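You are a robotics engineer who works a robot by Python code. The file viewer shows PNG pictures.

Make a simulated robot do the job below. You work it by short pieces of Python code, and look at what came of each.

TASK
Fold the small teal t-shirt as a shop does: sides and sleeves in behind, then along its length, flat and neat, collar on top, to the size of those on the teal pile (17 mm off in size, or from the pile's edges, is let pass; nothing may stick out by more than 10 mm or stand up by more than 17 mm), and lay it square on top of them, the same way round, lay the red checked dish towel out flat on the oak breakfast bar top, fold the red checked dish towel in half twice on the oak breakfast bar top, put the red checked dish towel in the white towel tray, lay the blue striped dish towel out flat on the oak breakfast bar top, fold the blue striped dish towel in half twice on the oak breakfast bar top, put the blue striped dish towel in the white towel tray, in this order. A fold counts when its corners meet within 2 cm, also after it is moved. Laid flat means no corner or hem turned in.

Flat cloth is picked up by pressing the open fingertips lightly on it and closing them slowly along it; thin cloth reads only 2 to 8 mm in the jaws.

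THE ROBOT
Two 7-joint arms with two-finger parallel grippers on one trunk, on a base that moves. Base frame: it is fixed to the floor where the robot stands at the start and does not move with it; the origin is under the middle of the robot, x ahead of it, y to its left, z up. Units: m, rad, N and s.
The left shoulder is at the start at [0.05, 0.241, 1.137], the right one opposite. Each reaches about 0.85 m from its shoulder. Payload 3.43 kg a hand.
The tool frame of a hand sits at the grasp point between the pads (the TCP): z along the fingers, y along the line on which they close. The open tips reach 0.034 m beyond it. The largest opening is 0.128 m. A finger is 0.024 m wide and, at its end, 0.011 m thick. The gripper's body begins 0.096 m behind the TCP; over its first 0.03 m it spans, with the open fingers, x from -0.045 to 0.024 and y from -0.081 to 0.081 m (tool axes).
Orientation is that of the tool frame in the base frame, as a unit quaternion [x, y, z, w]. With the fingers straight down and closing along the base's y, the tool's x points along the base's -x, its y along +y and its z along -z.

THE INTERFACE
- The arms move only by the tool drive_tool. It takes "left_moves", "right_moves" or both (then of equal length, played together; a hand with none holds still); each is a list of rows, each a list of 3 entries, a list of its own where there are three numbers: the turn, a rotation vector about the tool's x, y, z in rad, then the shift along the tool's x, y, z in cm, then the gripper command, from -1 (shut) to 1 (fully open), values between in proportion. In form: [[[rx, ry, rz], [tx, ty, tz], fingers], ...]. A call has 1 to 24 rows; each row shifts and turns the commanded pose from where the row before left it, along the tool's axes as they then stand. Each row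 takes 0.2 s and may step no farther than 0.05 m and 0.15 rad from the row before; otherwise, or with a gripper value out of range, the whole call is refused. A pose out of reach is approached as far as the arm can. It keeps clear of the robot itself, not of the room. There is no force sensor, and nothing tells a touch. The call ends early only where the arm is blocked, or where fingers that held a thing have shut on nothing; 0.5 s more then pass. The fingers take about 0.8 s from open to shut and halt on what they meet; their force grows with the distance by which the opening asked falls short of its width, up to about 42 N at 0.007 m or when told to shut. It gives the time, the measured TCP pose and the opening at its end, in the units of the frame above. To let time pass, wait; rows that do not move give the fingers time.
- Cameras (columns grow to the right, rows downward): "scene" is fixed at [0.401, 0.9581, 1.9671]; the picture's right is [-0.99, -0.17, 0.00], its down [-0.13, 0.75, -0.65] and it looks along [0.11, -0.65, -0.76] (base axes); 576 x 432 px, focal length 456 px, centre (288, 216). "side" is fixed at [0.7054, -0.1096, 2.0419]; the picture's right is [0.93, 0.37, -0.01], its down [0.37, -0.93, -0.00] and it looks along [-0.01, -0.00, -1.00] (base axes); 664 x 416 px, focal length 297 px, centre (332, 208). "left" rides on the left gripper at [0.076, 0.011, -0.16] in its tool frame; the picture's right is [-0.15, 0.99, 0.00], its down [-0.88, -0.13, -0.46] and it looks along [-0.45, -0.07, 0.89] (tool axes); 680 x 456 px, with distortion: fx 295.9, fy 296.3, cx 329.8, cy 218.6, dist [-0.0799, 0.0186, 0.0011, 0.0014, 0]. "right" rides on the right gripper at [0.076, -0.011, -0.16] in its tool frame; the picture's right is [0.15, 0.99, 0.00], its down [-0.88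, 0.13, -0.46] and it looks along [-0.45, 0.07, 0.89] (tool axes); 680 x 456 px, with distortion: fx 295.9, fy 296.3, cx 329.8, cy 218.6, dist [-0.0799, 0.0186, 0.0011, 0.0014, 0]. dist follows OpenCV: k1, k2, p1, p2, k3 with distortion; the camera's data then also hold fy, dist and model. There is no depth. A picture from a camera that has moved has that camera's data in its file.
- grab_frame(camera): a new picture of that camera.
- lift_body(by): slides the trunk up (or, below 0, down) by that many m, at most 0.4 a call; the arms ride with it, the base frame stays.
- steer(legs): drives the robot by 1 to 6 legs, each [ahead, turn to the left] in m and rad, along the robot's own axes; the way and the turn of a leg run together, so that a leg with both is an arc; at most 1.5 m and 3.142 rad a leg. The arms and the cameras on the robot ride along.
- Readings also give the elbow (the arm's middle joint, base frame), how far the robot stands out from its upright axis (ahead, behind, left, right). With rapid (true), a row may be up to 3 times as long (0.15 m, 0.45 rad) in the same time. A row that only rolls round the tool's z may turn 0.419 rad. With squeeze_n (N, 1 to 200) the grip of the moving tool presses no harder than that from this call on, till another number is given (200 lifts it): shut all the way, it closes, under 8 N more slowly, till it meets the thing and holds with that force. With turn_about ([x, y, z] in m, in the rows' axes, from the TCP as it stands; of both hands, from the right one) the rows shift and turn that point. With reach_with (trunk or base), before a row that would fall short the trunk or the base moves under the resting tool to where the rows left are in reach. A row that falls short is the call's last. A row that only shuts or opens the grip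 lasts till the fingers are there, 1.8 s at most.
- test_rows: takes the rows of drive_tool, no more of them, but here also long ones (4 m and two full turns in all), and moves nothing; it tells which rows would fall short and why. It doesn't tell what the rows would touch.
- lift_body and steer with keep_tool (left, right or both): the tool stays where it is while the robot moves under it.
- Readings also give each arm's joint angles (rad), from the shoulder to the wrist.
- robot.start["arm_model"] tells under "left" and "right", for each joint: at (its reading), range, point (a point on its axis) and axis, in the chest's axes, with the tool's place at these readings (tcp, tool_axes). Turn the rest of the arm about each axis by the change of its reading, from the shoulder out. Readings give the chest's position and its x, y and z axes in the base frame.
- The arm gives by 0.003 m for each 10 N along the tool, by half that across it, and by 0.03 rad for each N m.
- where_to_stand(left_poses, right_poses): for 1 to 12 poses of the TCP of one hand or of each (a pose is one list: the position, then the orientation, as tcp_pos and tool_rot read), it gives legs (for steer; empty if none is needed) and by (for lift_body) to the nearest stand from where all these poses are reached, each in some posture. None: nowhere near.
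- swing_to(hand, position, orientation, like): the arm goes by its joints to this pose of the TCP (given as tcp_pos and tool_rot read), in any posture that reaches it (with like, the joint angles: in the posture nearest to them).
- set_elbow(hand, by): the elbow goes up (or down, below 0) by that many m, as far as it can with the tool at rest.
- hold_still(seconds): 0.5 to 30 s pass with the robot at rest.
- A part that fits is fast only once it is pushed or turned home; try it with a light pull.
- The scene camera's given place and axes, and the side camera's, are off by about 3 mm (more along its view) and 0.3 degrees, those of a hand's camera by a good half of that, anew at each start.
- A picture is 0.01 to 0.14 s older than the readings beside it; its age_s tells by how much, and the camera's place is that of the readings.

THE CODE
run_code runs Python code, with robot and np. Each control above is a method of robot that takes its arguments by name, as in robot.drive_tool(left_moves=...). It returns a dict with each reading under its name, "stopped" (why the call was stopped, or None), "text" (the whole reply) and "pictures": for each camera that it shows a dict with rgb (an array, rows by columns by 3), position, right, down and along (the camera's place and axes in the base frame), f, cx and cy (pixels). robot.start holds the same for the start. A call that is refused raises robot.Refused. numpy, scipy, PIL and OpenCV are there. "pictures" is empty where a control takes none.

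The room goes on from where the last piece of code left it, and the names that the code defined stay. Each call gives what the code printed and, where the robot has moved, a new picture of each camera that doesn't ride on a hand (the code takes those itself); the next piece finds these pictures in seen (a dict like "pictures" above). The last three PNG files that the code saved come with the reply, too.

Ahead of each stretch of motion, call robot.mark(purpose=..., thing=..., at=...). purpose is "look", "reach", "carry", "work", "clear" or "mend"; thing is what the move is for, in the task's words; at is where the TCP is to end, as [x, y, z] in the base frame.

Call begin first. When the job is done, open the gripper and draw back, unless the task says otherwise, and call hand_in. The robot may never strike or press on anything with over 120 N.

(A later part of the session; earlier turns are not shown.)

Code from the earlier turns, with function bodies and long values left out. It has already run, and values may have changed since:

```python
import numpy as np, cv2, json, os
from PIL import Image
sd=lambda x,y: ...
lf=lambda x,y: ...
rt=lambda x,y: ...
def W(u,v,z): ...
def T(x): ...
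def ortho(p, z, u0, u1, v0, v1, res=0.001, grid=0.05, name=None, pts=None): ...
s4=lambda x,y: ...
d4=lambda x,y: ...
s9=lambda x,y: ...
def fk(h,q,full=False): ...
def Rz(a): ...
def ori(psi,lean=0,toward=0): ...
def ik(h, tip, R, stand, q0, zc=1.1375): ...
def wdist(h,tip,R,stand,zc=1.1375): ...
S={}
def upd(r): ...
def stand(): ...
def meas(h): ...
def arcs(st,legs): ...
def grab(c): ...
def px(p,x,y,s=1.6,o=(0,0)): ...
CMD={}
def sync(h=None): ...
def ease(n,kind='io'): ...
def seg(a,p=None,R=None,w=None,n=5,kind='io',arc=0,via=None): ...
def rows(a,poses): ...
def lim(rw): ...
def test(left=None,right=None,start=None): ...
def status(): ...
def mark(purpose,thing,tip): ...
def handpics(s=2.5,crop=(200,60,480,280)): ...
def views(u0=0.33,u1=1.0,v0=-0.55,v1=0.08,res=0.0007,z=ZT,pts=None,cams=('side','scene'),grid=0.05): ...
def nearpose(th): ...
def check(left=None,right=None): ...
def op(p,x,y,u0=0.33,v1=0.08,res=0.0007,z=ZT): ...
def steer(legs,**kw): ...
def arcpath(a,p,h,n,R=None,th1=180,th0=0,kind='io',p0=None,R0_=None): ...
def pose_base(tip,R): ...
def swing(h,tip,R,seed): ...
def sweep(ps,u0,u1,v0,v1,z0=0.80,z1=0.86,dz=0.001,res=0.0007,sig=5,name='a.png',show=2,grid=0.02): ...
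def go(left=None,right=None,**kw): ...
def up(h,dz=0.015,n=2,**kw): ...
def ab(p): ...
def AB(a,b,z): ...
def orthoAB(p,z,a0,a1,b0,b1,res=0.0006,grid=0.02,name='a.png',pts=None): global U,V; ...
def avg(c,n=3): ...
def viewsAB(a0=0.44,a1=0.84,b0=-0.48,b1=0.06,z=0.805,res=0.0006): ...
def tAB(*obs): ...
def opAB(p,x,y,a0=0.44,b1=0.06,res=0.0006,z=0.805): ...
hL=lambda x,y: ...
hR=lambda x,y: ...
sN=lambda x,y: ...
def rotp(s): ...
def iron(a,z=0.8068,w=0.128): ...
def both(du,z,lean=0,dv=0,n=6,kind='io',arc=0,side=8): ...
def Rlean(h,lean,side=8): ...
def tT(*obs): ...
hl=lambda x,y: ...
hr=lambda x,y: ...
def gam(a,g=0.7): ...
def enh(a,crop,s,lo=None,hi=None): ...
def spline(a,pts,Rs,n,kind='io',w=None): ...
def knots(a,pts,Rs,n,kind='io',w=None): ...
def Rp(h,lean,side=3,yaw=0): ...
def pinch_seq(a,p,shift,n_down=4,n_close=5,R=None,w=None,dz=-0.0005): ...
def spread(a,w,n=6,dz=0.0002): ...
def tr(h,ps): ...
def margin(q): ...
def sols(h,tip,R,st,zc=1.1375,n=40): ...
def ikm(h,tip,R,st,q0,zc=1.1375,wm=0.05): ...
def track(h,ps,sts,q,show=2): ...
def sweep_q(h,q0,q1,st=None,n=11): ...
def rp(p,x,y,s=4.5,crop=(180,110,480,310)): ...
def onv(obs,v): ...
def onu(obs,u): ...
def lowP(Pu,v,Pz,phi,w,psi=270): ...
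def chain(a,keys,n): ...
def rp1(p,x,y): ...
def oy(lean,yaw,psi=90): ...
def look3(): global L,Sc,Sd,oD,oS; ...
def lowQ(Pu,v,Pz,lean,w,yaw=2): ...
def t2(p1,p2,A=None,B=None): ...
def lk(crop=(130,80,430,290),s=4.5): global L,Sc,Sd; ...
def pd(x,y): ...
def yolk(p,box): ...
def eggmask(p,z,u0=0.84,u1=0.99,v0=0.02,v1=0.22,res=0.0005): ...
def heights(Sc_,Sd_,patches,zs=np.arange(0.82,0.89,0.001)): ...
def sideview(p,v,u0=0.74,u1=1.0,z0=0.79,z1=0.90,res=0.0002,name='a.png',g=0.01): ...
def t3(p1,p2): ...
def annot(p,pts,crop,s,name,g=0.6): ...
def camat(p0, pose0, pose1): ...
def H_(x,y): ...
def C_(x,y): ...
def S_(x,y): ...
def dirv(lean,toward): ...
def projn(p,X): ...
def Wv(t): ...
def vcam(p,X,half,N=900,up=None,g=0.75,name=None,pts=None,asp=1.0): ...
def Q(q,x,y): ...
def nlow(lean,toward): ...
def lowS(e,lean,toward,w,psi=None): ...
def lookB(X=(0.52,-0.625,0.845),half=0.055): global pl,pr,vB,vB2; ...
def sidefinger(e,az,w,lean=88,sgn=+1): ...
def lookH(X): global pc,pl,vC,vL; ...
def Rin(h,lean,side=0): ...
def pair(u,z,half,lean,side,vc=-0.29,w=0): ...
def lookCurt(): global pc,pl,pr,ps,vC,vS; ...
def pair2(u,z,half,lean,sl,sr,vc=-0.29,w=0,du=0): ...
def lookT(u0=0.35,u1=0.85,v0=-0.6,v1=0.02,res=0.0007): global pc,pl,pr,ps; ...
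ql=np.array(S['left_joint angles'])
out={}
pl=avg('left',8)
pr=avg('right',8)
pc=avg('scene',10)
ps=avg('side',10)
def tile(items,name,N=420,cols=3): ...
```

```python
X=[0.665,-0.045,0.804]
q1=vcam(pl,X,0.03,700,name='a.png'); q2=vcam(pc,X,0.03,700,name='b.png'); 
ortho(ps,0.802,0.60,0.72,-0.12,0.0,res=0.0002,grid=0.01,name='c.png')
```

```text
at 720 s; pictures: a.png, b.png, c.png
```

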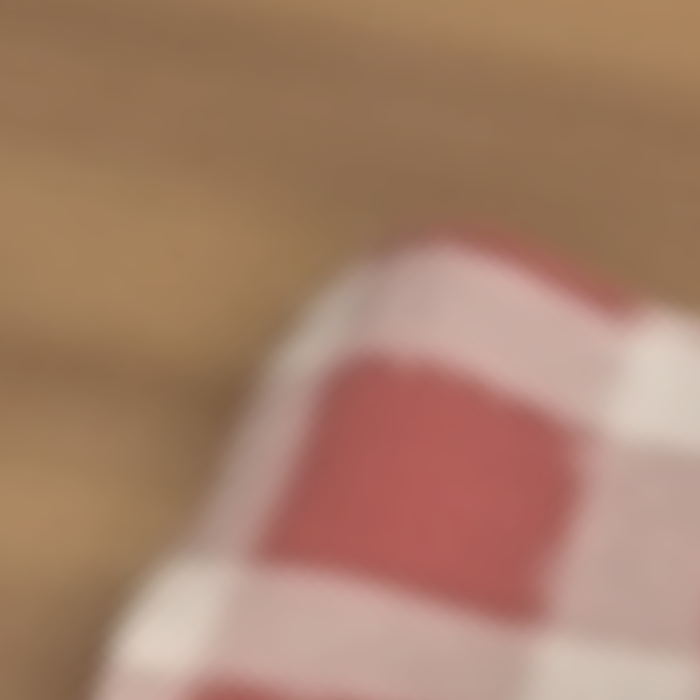

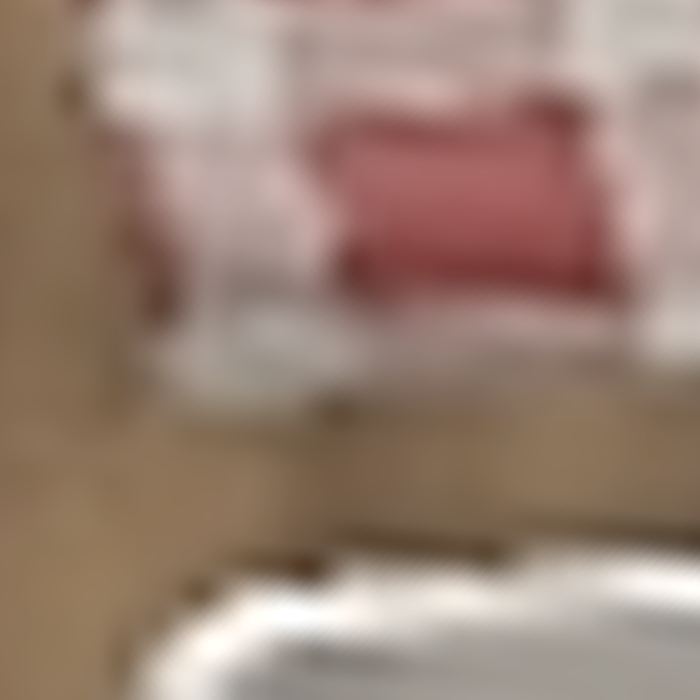

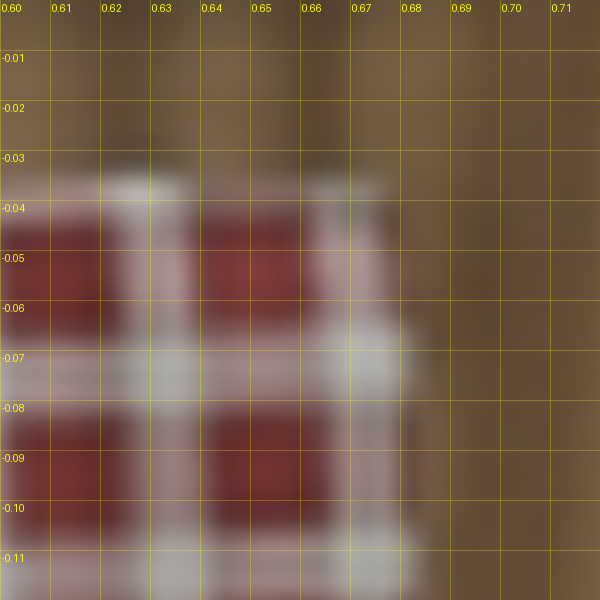

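```python
robot.hold_still(seconds=1.0)
def edgepose(h,e,az,w=0.029,out=0.003,lean=4,z=0.8002,psi=None):
    """L-pinch pose: e=(u,v) point on the edge, az=inward direction (deg)"""
    d=np.array([np.cos(np.radians(az)),np.sin(np.radians(az)),0])
    p=np.array([e[0],e[1],z])+d*(w/2-out)
    return (p,ori(psi,lean,az),w),d
gl,dl=edgepose('left',(0.345,-0.0715),-8,out=0.005,psi=82)
gr,dr=edgepose('right',(0.371,-0.512),3,out=0.0035,psi=273)
l=spline(CMD['left'],[gl[0]+[0,0,0.02],gl[0]],[gl[1]]*2,7,w=[0.029]*2)
r=spline(CMD['right'],[gr[0]+[0,0,0.02],gr[0]],[gr[1]]*2,7,w=[0.029]*2)
print(check(l,r))
mark('reach','red checked dish towel, near corners',gl[0])
go(l,r)
def lookF(half=0.045,name='a.png'):
    global pl,pr
    pl=avg('left',3); pr=avg('right',3)
    tile([(pl,CMD['left'][0],half,None),(pr,CMD['right'][0],half,None)],name,N=640,cols=2)
lookF()
```

```text
every row is in reach
left tip [ 0.3545 -0.0728  0.8017] err mm [0.1 0.  1.5] rot err [ 0.003  0.001 -0.003] w 0.0298 q [1.042, 0.632, -1.3, 2.251, 1.134, -1.773, 2.927] elb [0.3  0.22 1.01]
right tip [ 0.3818 -0.511   0.8019] err mm [-0.2  0.5  1.7] rot err [ 0.001  0.002 -0.003] w 0.03 q [1.705, 1.344, -1.983, 2.222, -1.772, 1.283, -0.712] elb [ 0.17 -0.73  1.14]
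stand [ 0.0267 -0.1883  0.0081] chest z 1.1418 t 722.9
at 723 s; pictures: scene, side, a.png
```

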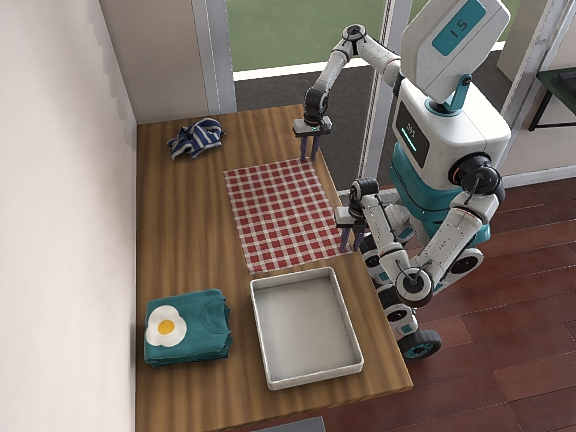

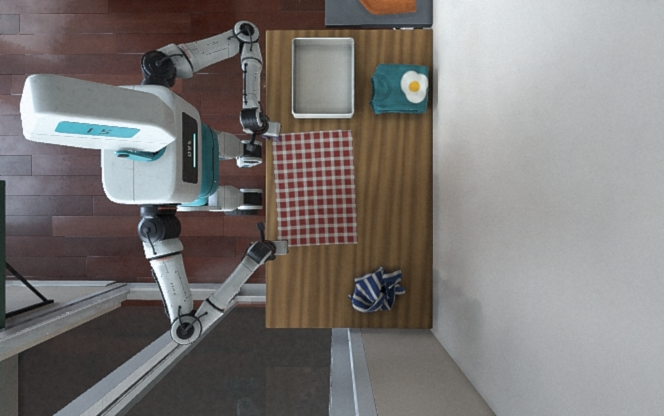

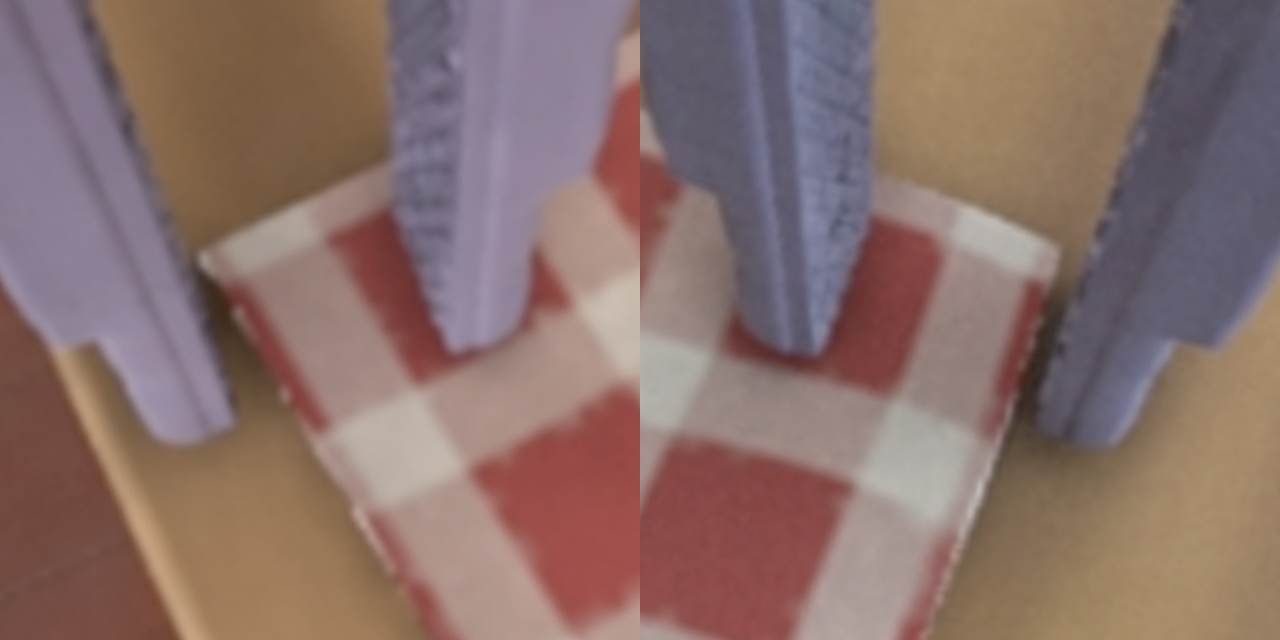

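```python
def closeL(a,d,n=5,frac=0.42,dz=0.0005):
    w=a[2]
    o=[(a[0]+d*w*frac*k/n+np.array([0,0,dz*k/n]),a[1],w*(1-k/n)) for k in range(1,n+1)]
    return o+[o[-1]]
go(closeL(CMD['left'],dl),closeL(CMD['right'],dr))
lookF()
```

```text
left tip [ 0.3666 -0.0748  0.8015] err mm [ 0.2 -0.3  0.8] rot err [-0.001  0.    -0.004] w 0.0 q [1.049, 0.625, -1.292, 2.21, 1.136, -1.763, 2.894] elb [0.3  0.22 1.01]
right tip [ 0.3935 -0.5098  0.8021] err mm [-0.6  1.   1.4] rot err [ 0.004 -0.003  0.001] w 0.0017 q [1.7, 1.316, -1.972, 2.185, -1.759, 1.276, -0.726] elb [ 0.18 -0.72  1.15]
stand [ 0.0267 -0.1883  0.0081] chest z 1.1414 t 724.5
at 725 s; pictures: scene, side, a.png
```

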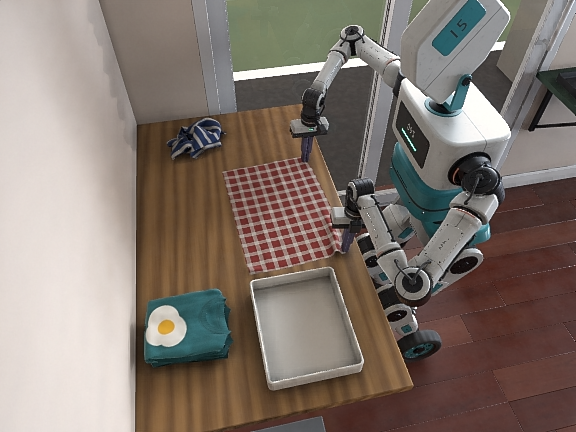

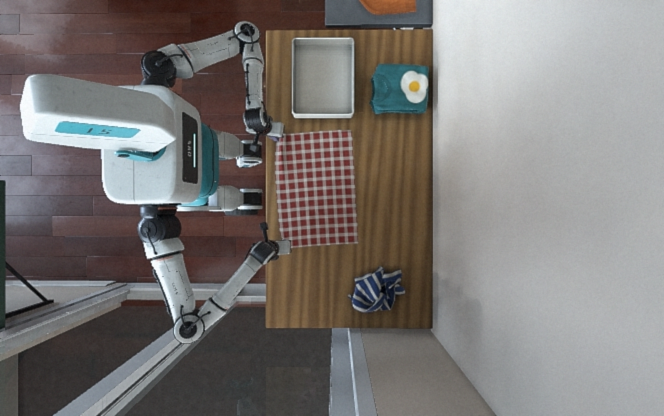

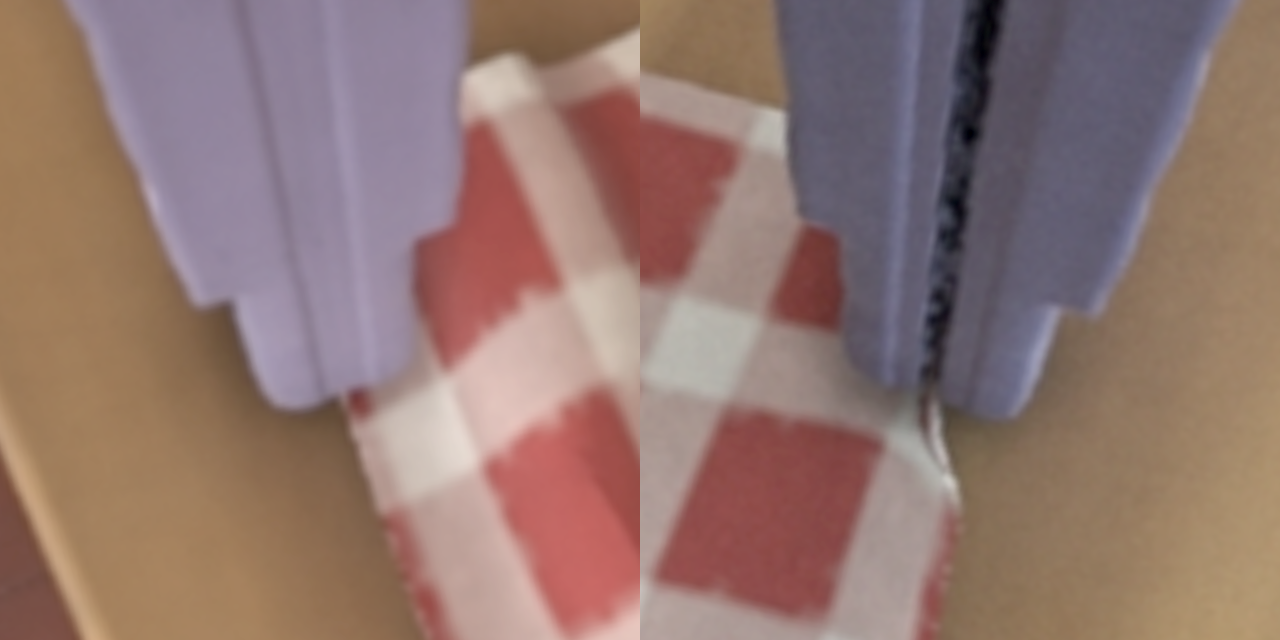

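```python
mark('mend','red checked dish towel, near corners',CMD['left'][0])
gl,dl=edgepose('left',(0.362,-0.0725),-6,out=0.005,lean=0.5,psi=84)
gr,dr=edgepose('right',(0.381,-0.511),3,out=0.0035,lean=0.5,psi=273)
l=seg(CMD['left'],CMD['left'][0]+[0,0,0.008],None,0.006,n=2,kind='l'); l+=seg(l[-1],gl[0]+[0,0,0.013],gl[1],0.029,n=3,kind='l')
r=seg(CMD['right'],CMD['right'][0]+[-0.001,0,0.004],None,0.012,n=2,kind='l'); r+=seg(r[-1],gr[0]+[0,0,0.013],gr[1],0.029,n=3,kind='l')
go(l,r)
lookF()
ortho(pl,0.803,0.32,0.44,-0.13,-0.02,res=0.0002,grid=0.01,name='b.png')
ortho(pr,0.803,0.33,0.45,-0.56,-0.45,res=0.0002,grid=0.01,name='c.png')
```

```text
left tip [ 0.3718 -0.0735  0.812 ] err mm [ 0.4 -0.  -1.2] rot err [ 0.004 -0.001  0.   ] w 0.0287 q [1.073, 0.6, -1.255, 2.145, 1.225, -1.803, 2.896] elb [0.31 0.21 1.02]
right tip [ 0.3915 -0.5102  0.8121] err mm [-0.5  0.2 -1.1] rot err [-0.002 -0.002  0.002] w 0.0289 q [1.721, 1.281, -1.951, 2.145, -1.676, 1.344, -0.75] elb [ 0.19 -0.72  1.15]
stand [ 0.0267 -0.1883  0.0081] chest z 1.1414 t 726.0
at 726 s; pictures: scene, side, a.png, b.png, c.png
```

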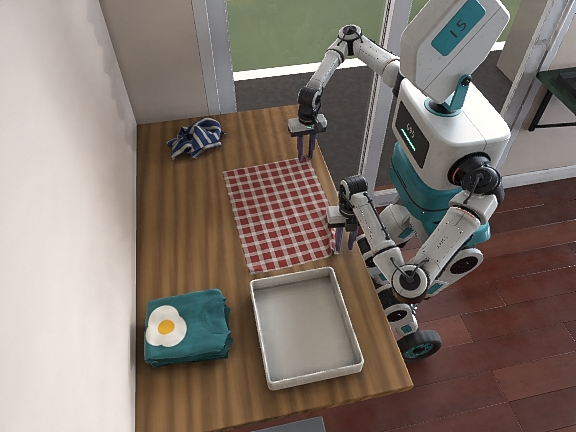

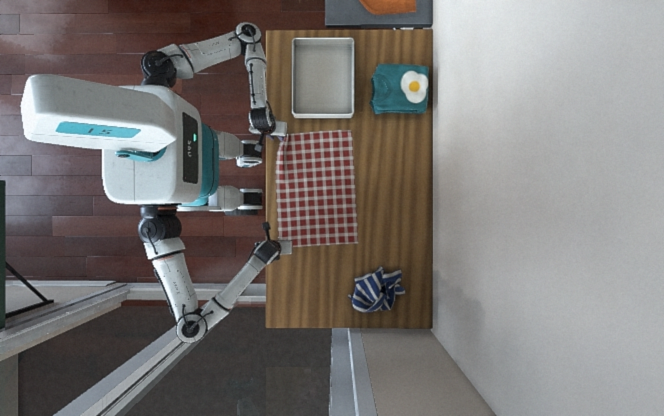

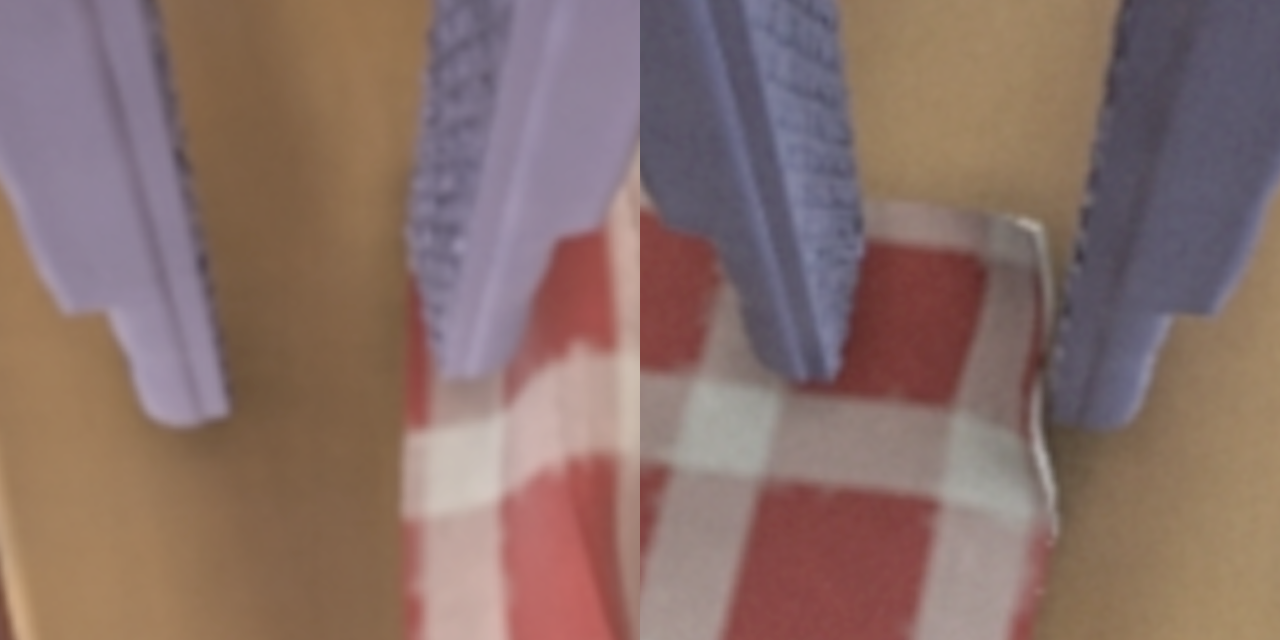

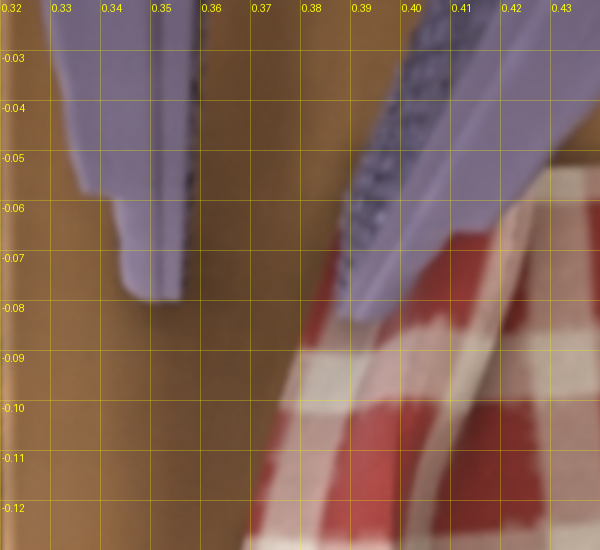

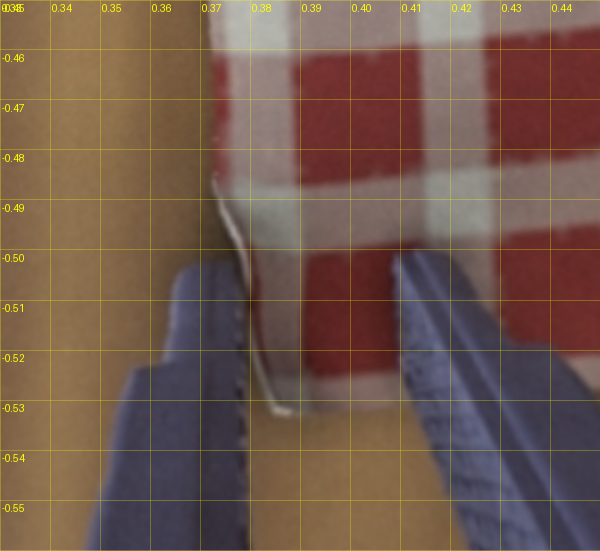

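```python
Rl_=ori(84,2,180)
def inner_at(u,v,z,w,R,d): return (np.array([u,v,z])-d*w/2,R,w)
l=seg(CMD['left'],inner_at(0.3875,-0.0745,0.8003,0.029,Rl_,dl)[0],Rl_,0.029,n=3)
l+=seg(l[-1],inner_at(0.348,-0.0735,0.8005,0.010,Rl_,dl)[0],Rl_,0.010,n=5)
l+=seg(l[-1],l[-1][0]+[0,0,0.012],None,0.010,n=2,kind='l')
gl,dl=edgepose('left',(0.346,-0.0725),-6,out=0.005,lean=0,psi=84)
l+=seg(l[-1],gl[0]+[0,0,0.014],gl[1],0.029,n=3)
go(l,None)
lookF()
ortho(pl,0.803,0.32,0.44,-0.13,-0.02,res=0.0002,grid=0.01,name='b.png')
ortho(pr,0.803,0.33,0.45,-0.56,-0.45,res=0.0002,grid=0.01,name='c.png')
```

```text
left tip [ 0.3557 -0.074   0.8132] err mm [ 0.3 -0.5 -1. ] rot err [-0.001  0.006 -0.002] w 0.0293 q [1.07, 0.609, -1.264, 2.189, 1.243, -1.803, 2.936] elb [0.31 0.22 1.02]
right tip [ 0.3913 -0.5103  0.8119] err mm [-0.7  0.2 -1.3] rot err [-0.002 -0.002  0.002] w 0.0289 q [1.742, 1.278, -1.979, 2.145, -1.674, 1.333, -0.75] elb [ 0.19 -0.72  1.15]
stand [ 0.0267 -0.1883  0.0081] chest z 1.1423 t 729.2
at 729 s; pictures: scene, side, a.png, b.png, c.png
```

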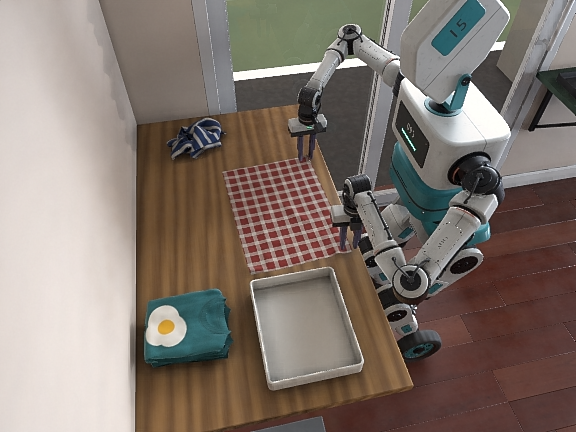

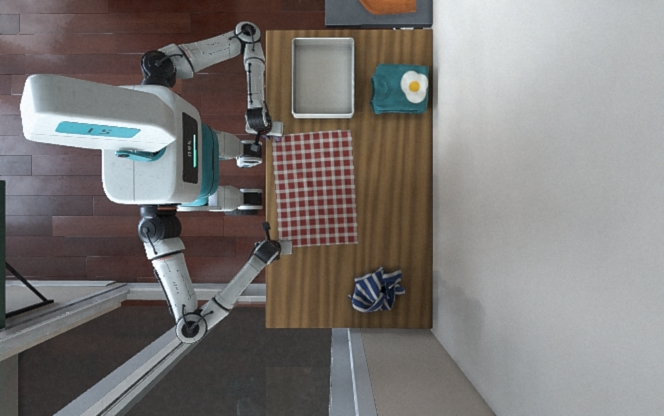

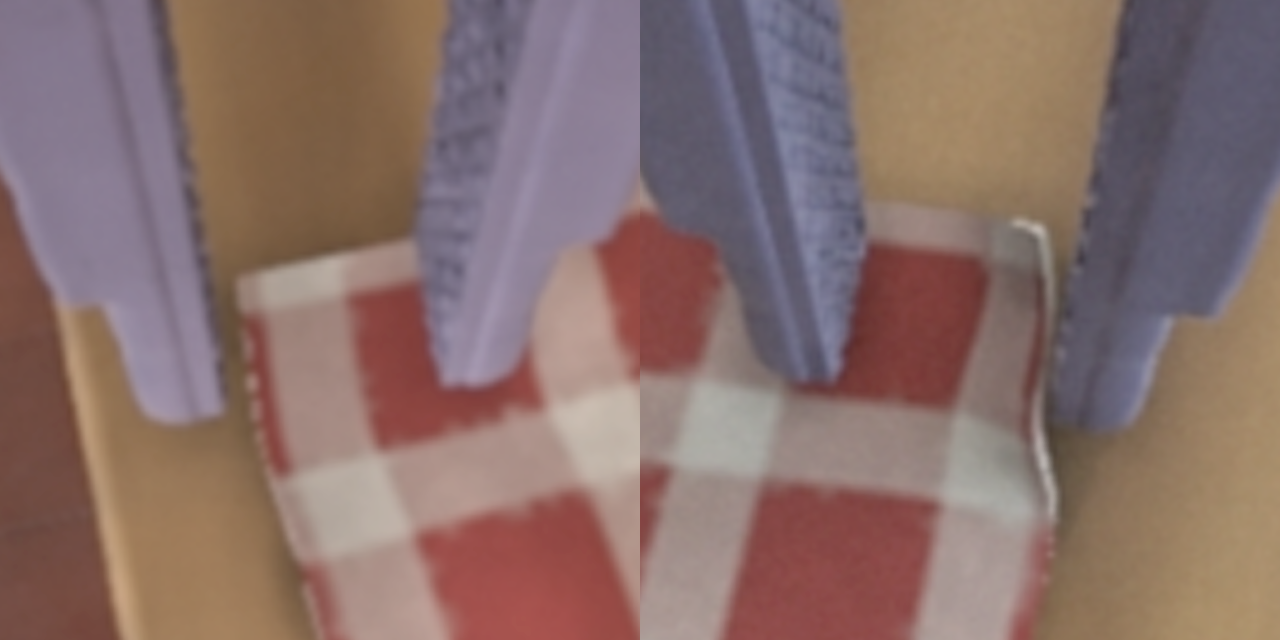

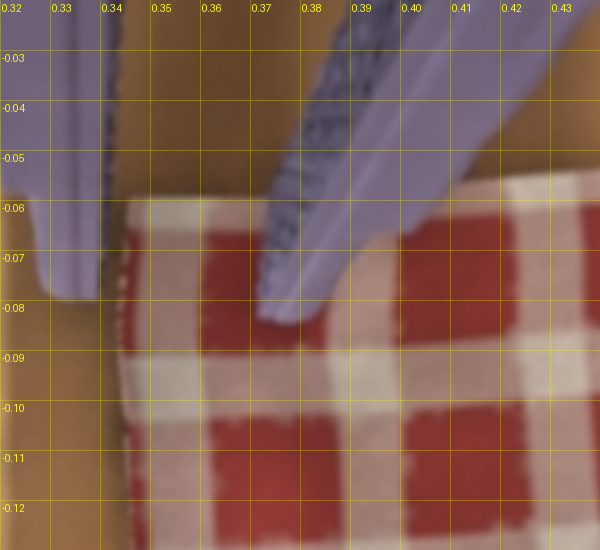

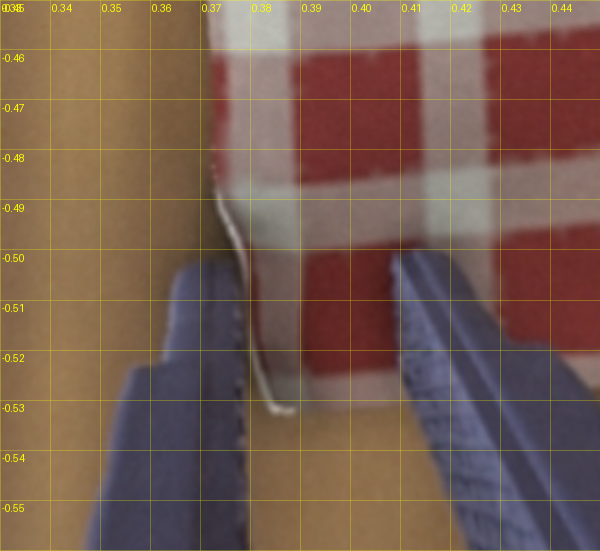

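```python
mark('reach','red checked dish towel, near corners',gl[0])
gl,dl=edgepose('left',(0.345,-0.0745),-5,w=0.029,out=0.004,lean=0,z=0.7997,psi=85)
gr,dr=edgepose('right',(0.376,-0.516),4,w=0.026,out=0.004,lean=0,z=0.7997,psi=274)
l=seg(CMD['left'],gl[0],gl[1],gl[2],n=4); r=seg(CMD['right'],gr[0],gr[1],gr[2],n=4)
l+=closeL(l[-1],dl,frac=0.45,dz=0); r+=closeL(r[-1],dr,frac=0.45,dz=0)
go(l,r)
lookF()
```

```text
left tip [ 0.3679 -0.0778  0.8016] err mm [-0.6 -1.3  1.9] rot err [-0.007  0.003 -0.002] w 0.0017 q [1.056, 0.597, -1.274, 2.131, 1.21, -1.775, 2.906] elb [0.31 0.21 1.02]
right tip [ 0.3953 -0.5136  0.8017] err mm [-1.4  0.9  2. ] rot err [ 0.001 -0.002 -0.002] w 0.004 q [1.712, 1.265, -1.981, 2.105, -1.676, 1.311, -0.787] elb [ 0.19 -0.72  1.15]
stand [ 0.0267 -0.1883  0.0081] chest z 1.1423 t 731.5
at 732 s; pictures: scene, side, a.png
```

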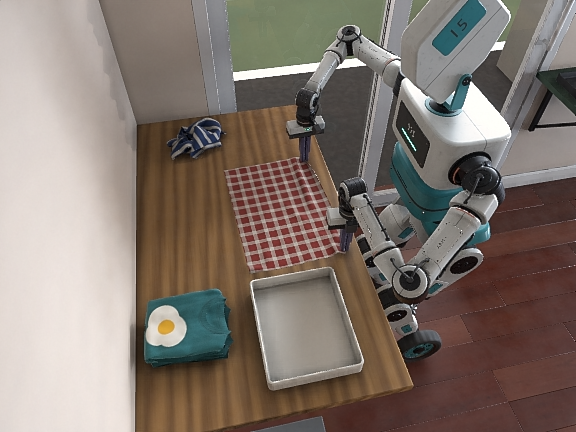

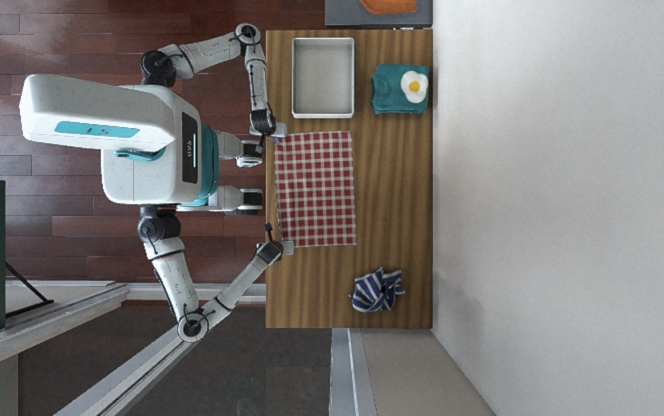

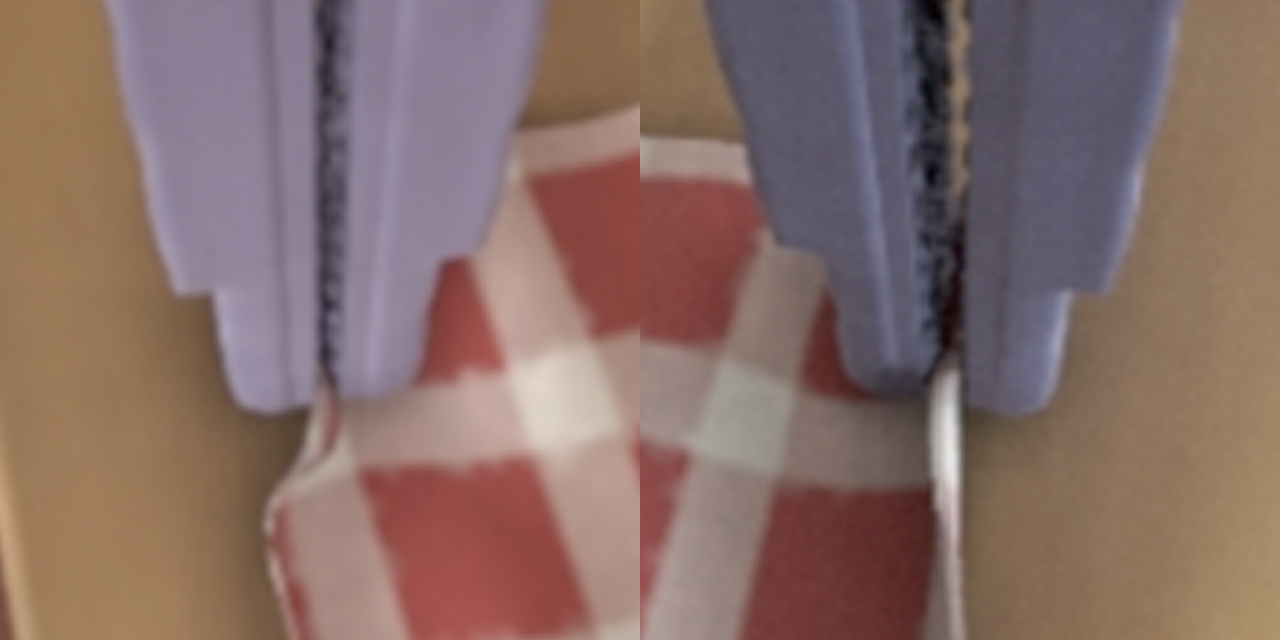

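```python
mark('work','red checked dish towel, first fold',[0.66,-0.28,0.81])
PL0=meas('left')[0].copy(); PR0=meas('right')[0].copy()
ex=np.array([np.cos(np.radians(3.0)),np.sin(np.radians(3.0)),0]); ey=np.array([-ex[1],ex[0],0])
def foldpose(x,z,lean,yl,sq=0.0,dxr=0.0):
    pl_=np.array([PL0[0],PL0[1],0])+ex*x+[0,0,z]-ey*sq
    pr_=np.array([PR0[0],PR0[1],0])+ex*(x+dxr)+[0,0,z]+ey*sq
    return (pl_,ori(yl,lean,183),0),(pr_,ori(273,lean,183),0)
ks=[foldpose(0.004,0.822,0,85,0,0),foldpose(0.045,0.875,0,87,0,-0.004),foldpose(0.105,0.93,0,90,0,-0.008)]
l=knots(CMD['left'],[k[0][0] for k in ks],[k[0][1] for k in ks],9); r=knots(CMD['right'],[k[1][0] for k in ks],[k[1][1] for k in ks],9)
print(check(l,r))
go(l,r)
steer([[0.08,0]]); sync(); status()
lookT(0.32,0.80)
```

```text
every row is in reach
left tip [ 0.4734 -0.073   0.9292] err mm [ 0.7 -0.7 -0.8] rot err [-0.003 -0.002 -0.   ] w 0.0017 q [1.548, 0.532, -1.351, 1.749, 1.587, -1.775, 2.779] elb [0.35 0.2  1.14]
right tip [ 0.492  -0.508   0.9289] err mm [-0.1  0.5 -1.1] rot err [ 0.003 -0.    -0.001] w 0.0023 q [1.927, 1.026, -1.85, 1.728, -1.384, 1.567, -0.939] elb [ 0.25 -0.68  1.2 ]
stand [ 0.0267 -0.1883  0.0081] chest z 1.1387 t 733.8
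left tip [ 0.553  -0.0737  0.9283] err mm [0. 0. 0.] rot err [0. 0. 0.] w 0.0017 q [1.546, 0.532, -1.351, 1.749, 1.585, -1.775, 2.779] elb [0.43 0.2  1.14]
right tip [ 0.5699 -0.509   0.9287] err mm [0. 0. 0.] rot err [0. 0. 0.] w 0.0023 q [1.927, 1.028, -1.85, 1.731, -1.384, 1.567, -0.937] elb [ 0.32 -0.68  1.2 ]
stand [ 0.1051 -0.1876  0.0011] chest z 1.1387 t 735.4
at 736 s; pictures: scene, side, a.png, b.png, c.png
```

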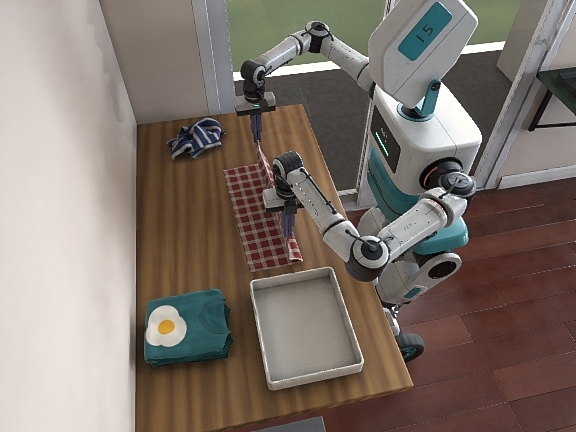

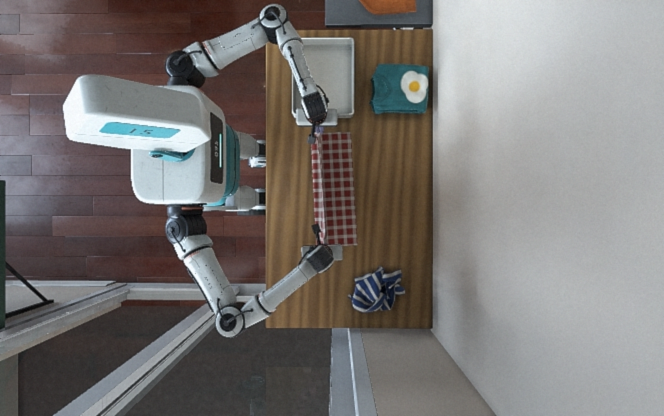

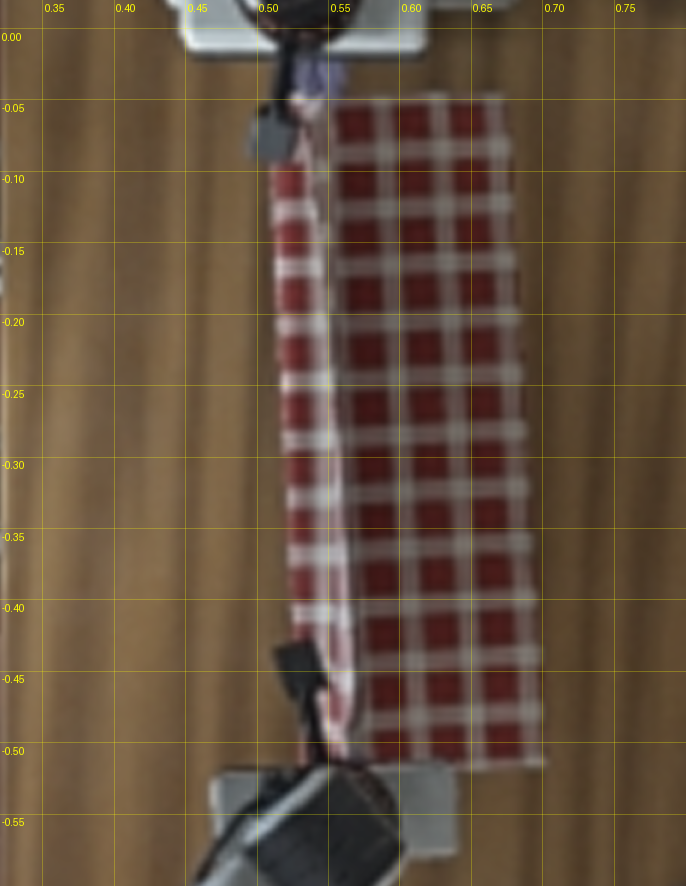

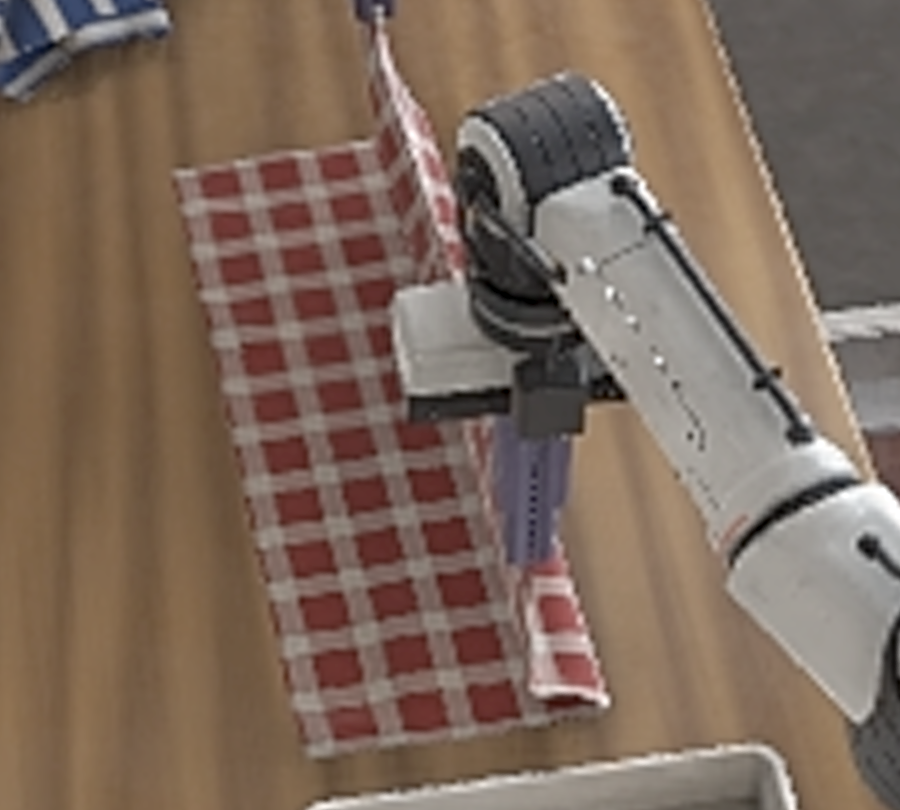

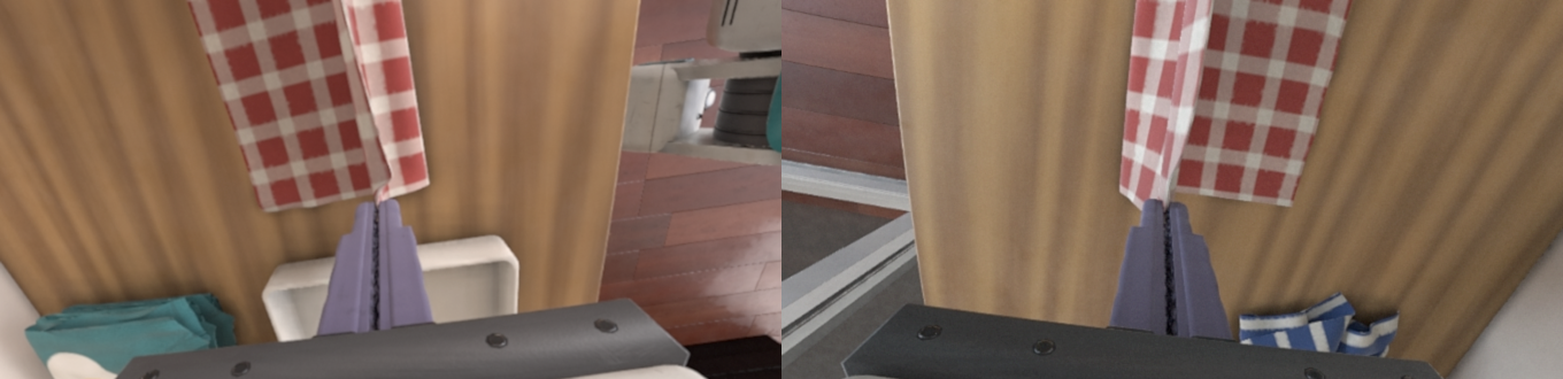

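```python
tl=np.array([0.648,-0.064,0.818]); tr_=np.array([0.668,-0.503,0.818])
l=knots(CMD['left'],[(CMD['left'][0]+tl)/2+[0.004,0,0.004],tl],[ori(95,8,183),ori(99,16,183)],9)
r=knots(CMD['right'],[(CMD['right'][0]+tr_)/2+[0.004,0,0.004],tr_],[ori(273,7,183),ori(273,13,183)],9)
print(check(l,r))
go(l,r)
def lookE(Xl,Xr,half=0.05):
    global pl,pr,ps,pc
    pl=avg('left',4); pr=avg('right',4); pc=avg('scene',5); ps=avg('side',5)
    tile([(pl,Xl,half,None),(pr,Xr,half,None),(pc,Xl,half*1.3,None),(pc,Xr,half*1.3,None)],'a.png',N=600,cols=2)
lookE([0.655,-0.06,0.81],[0.68,-0.505,0.81])
ortho(ps,0.803,0.45,0.78,-0.58,0.0,res=0.0006,name='b.png')
```

```text
every row is in reach
left tip [ 0.6484 -0.0643  0.8178] err mm [ 0.4 -0.3 -0.2] rot err [-0.002 -0.004 -0.006] w 0.0017 q [1.412, 0.166, -1.433, 0.754, 1.545, -1.754, 2.311] elb [0.46 0.09 1.09]
right tip [ 0.6683 -0.5023  0.8184] err mm [0.3 0.7 0.4] rot err [ 0.001  0.002 -0.   ] w 0.0023 q [1.58, 0.49, -1.866, 0.77, -1.304, 1.599, -1.367] elb [ 0.44 -0.56  1.14]
stand [ 0.1056 -0.1875  0.0011] chest z 1.1387 t 738.4
at 738 s; pictures: scene, side, a.png, b.png
```

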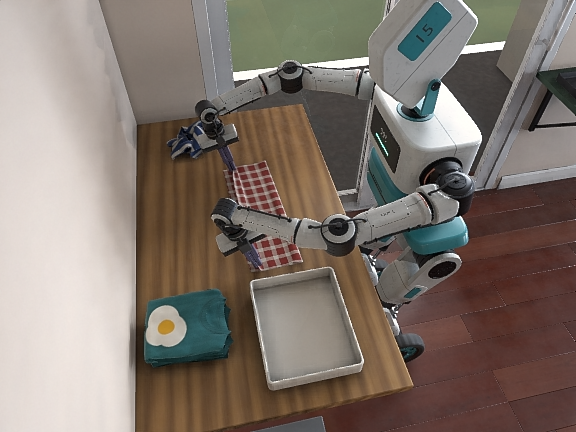

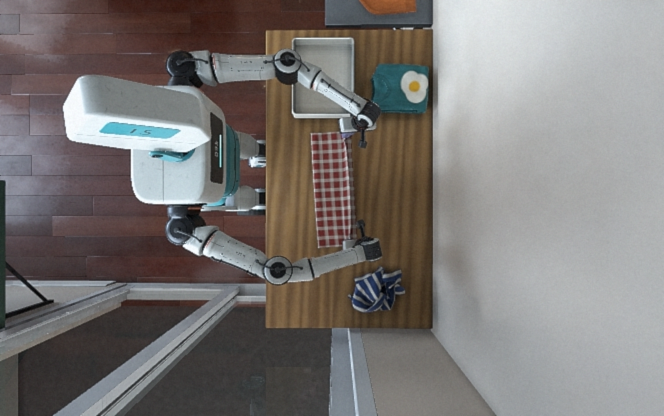

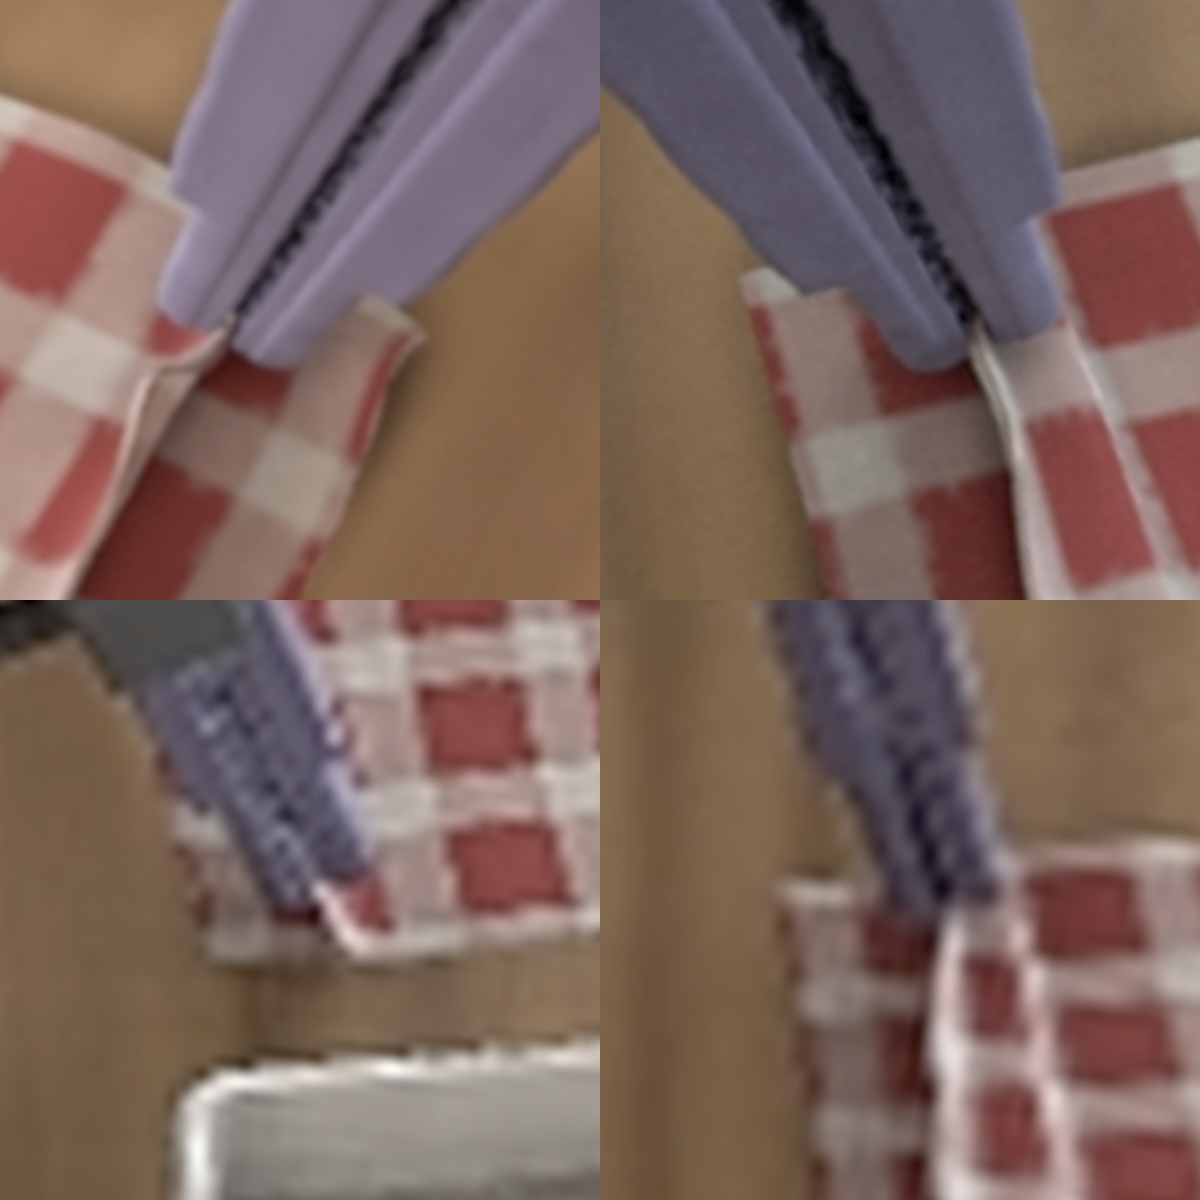

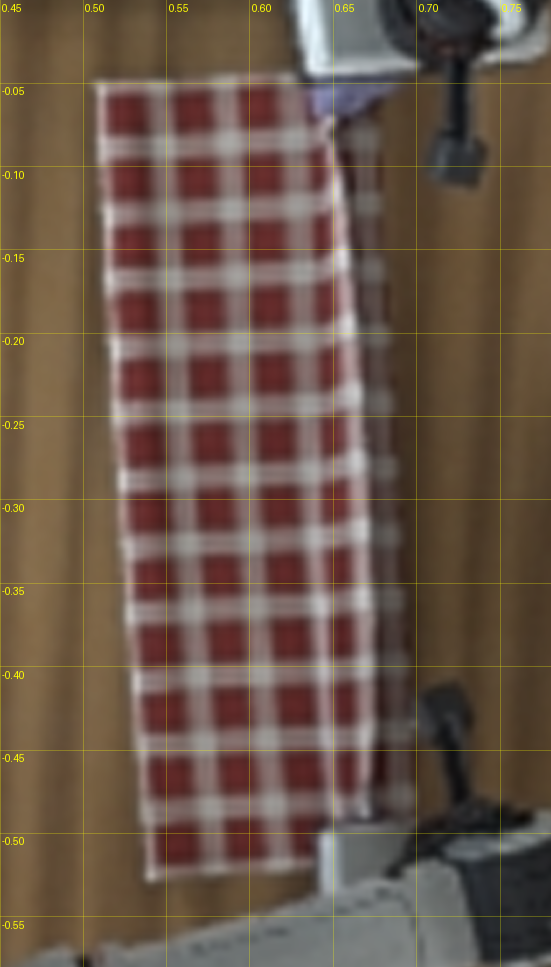

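```python
tl=np.array([0.663,-0.063,0.8085]); tr_=np.array([0.684,-0.5025,0.8085])
Rl_=ori(97,13,183); Rr_=ori(273,10,183)
l=seg(CMD['left'],tl,Rl_,0,n=4); r=seg(CMD['right'],tr_,Rr_,0,n=4)
def openL(a,d,w=0.02,n=4,dz=0.002):
    return [(a[0]+d*(w/2)*k/n+np.array([0,0,dz*k/n]),a[1],w*k/n) for k in range(1,n+1)]
l+=openL(l[-1],ex,0.02,dz=0.002); r+=openL(r[-1],ex,0.02,dz=0.002)
print(check(l,r))
go(l,r)
lookE([0.665,-0.06,0.807],[0.69,-0.505,0.807],0.04)
```

```text
every row is in reach
left tip [ 0.6733 -0.0624  0.8109] err mm [0.3 0.1 0.4] rot err [ 0.001 -0.002 -0.   ] w 0.0198 q [1.419, 0.105, -1.438, 0.616, 1.504, -1.707, 2.199] elb [0.46 0.07 1.09]
right tip [ 0.694  -0.502   0.8114] err mm [0.  0.  0.9] rot err [ 0.002  0.001 -0.003] w 0.0198 q [1.553, 0.424, -1.855, 0.634, -1.316, 1.559, -1.428] elb [ 0.45 -0.54  1.13]
stand [ 0.1056 -0.1875  0.0011] chest z 1.1387 t 740.5
at 740 s; pictures: scene, side, a.png
```

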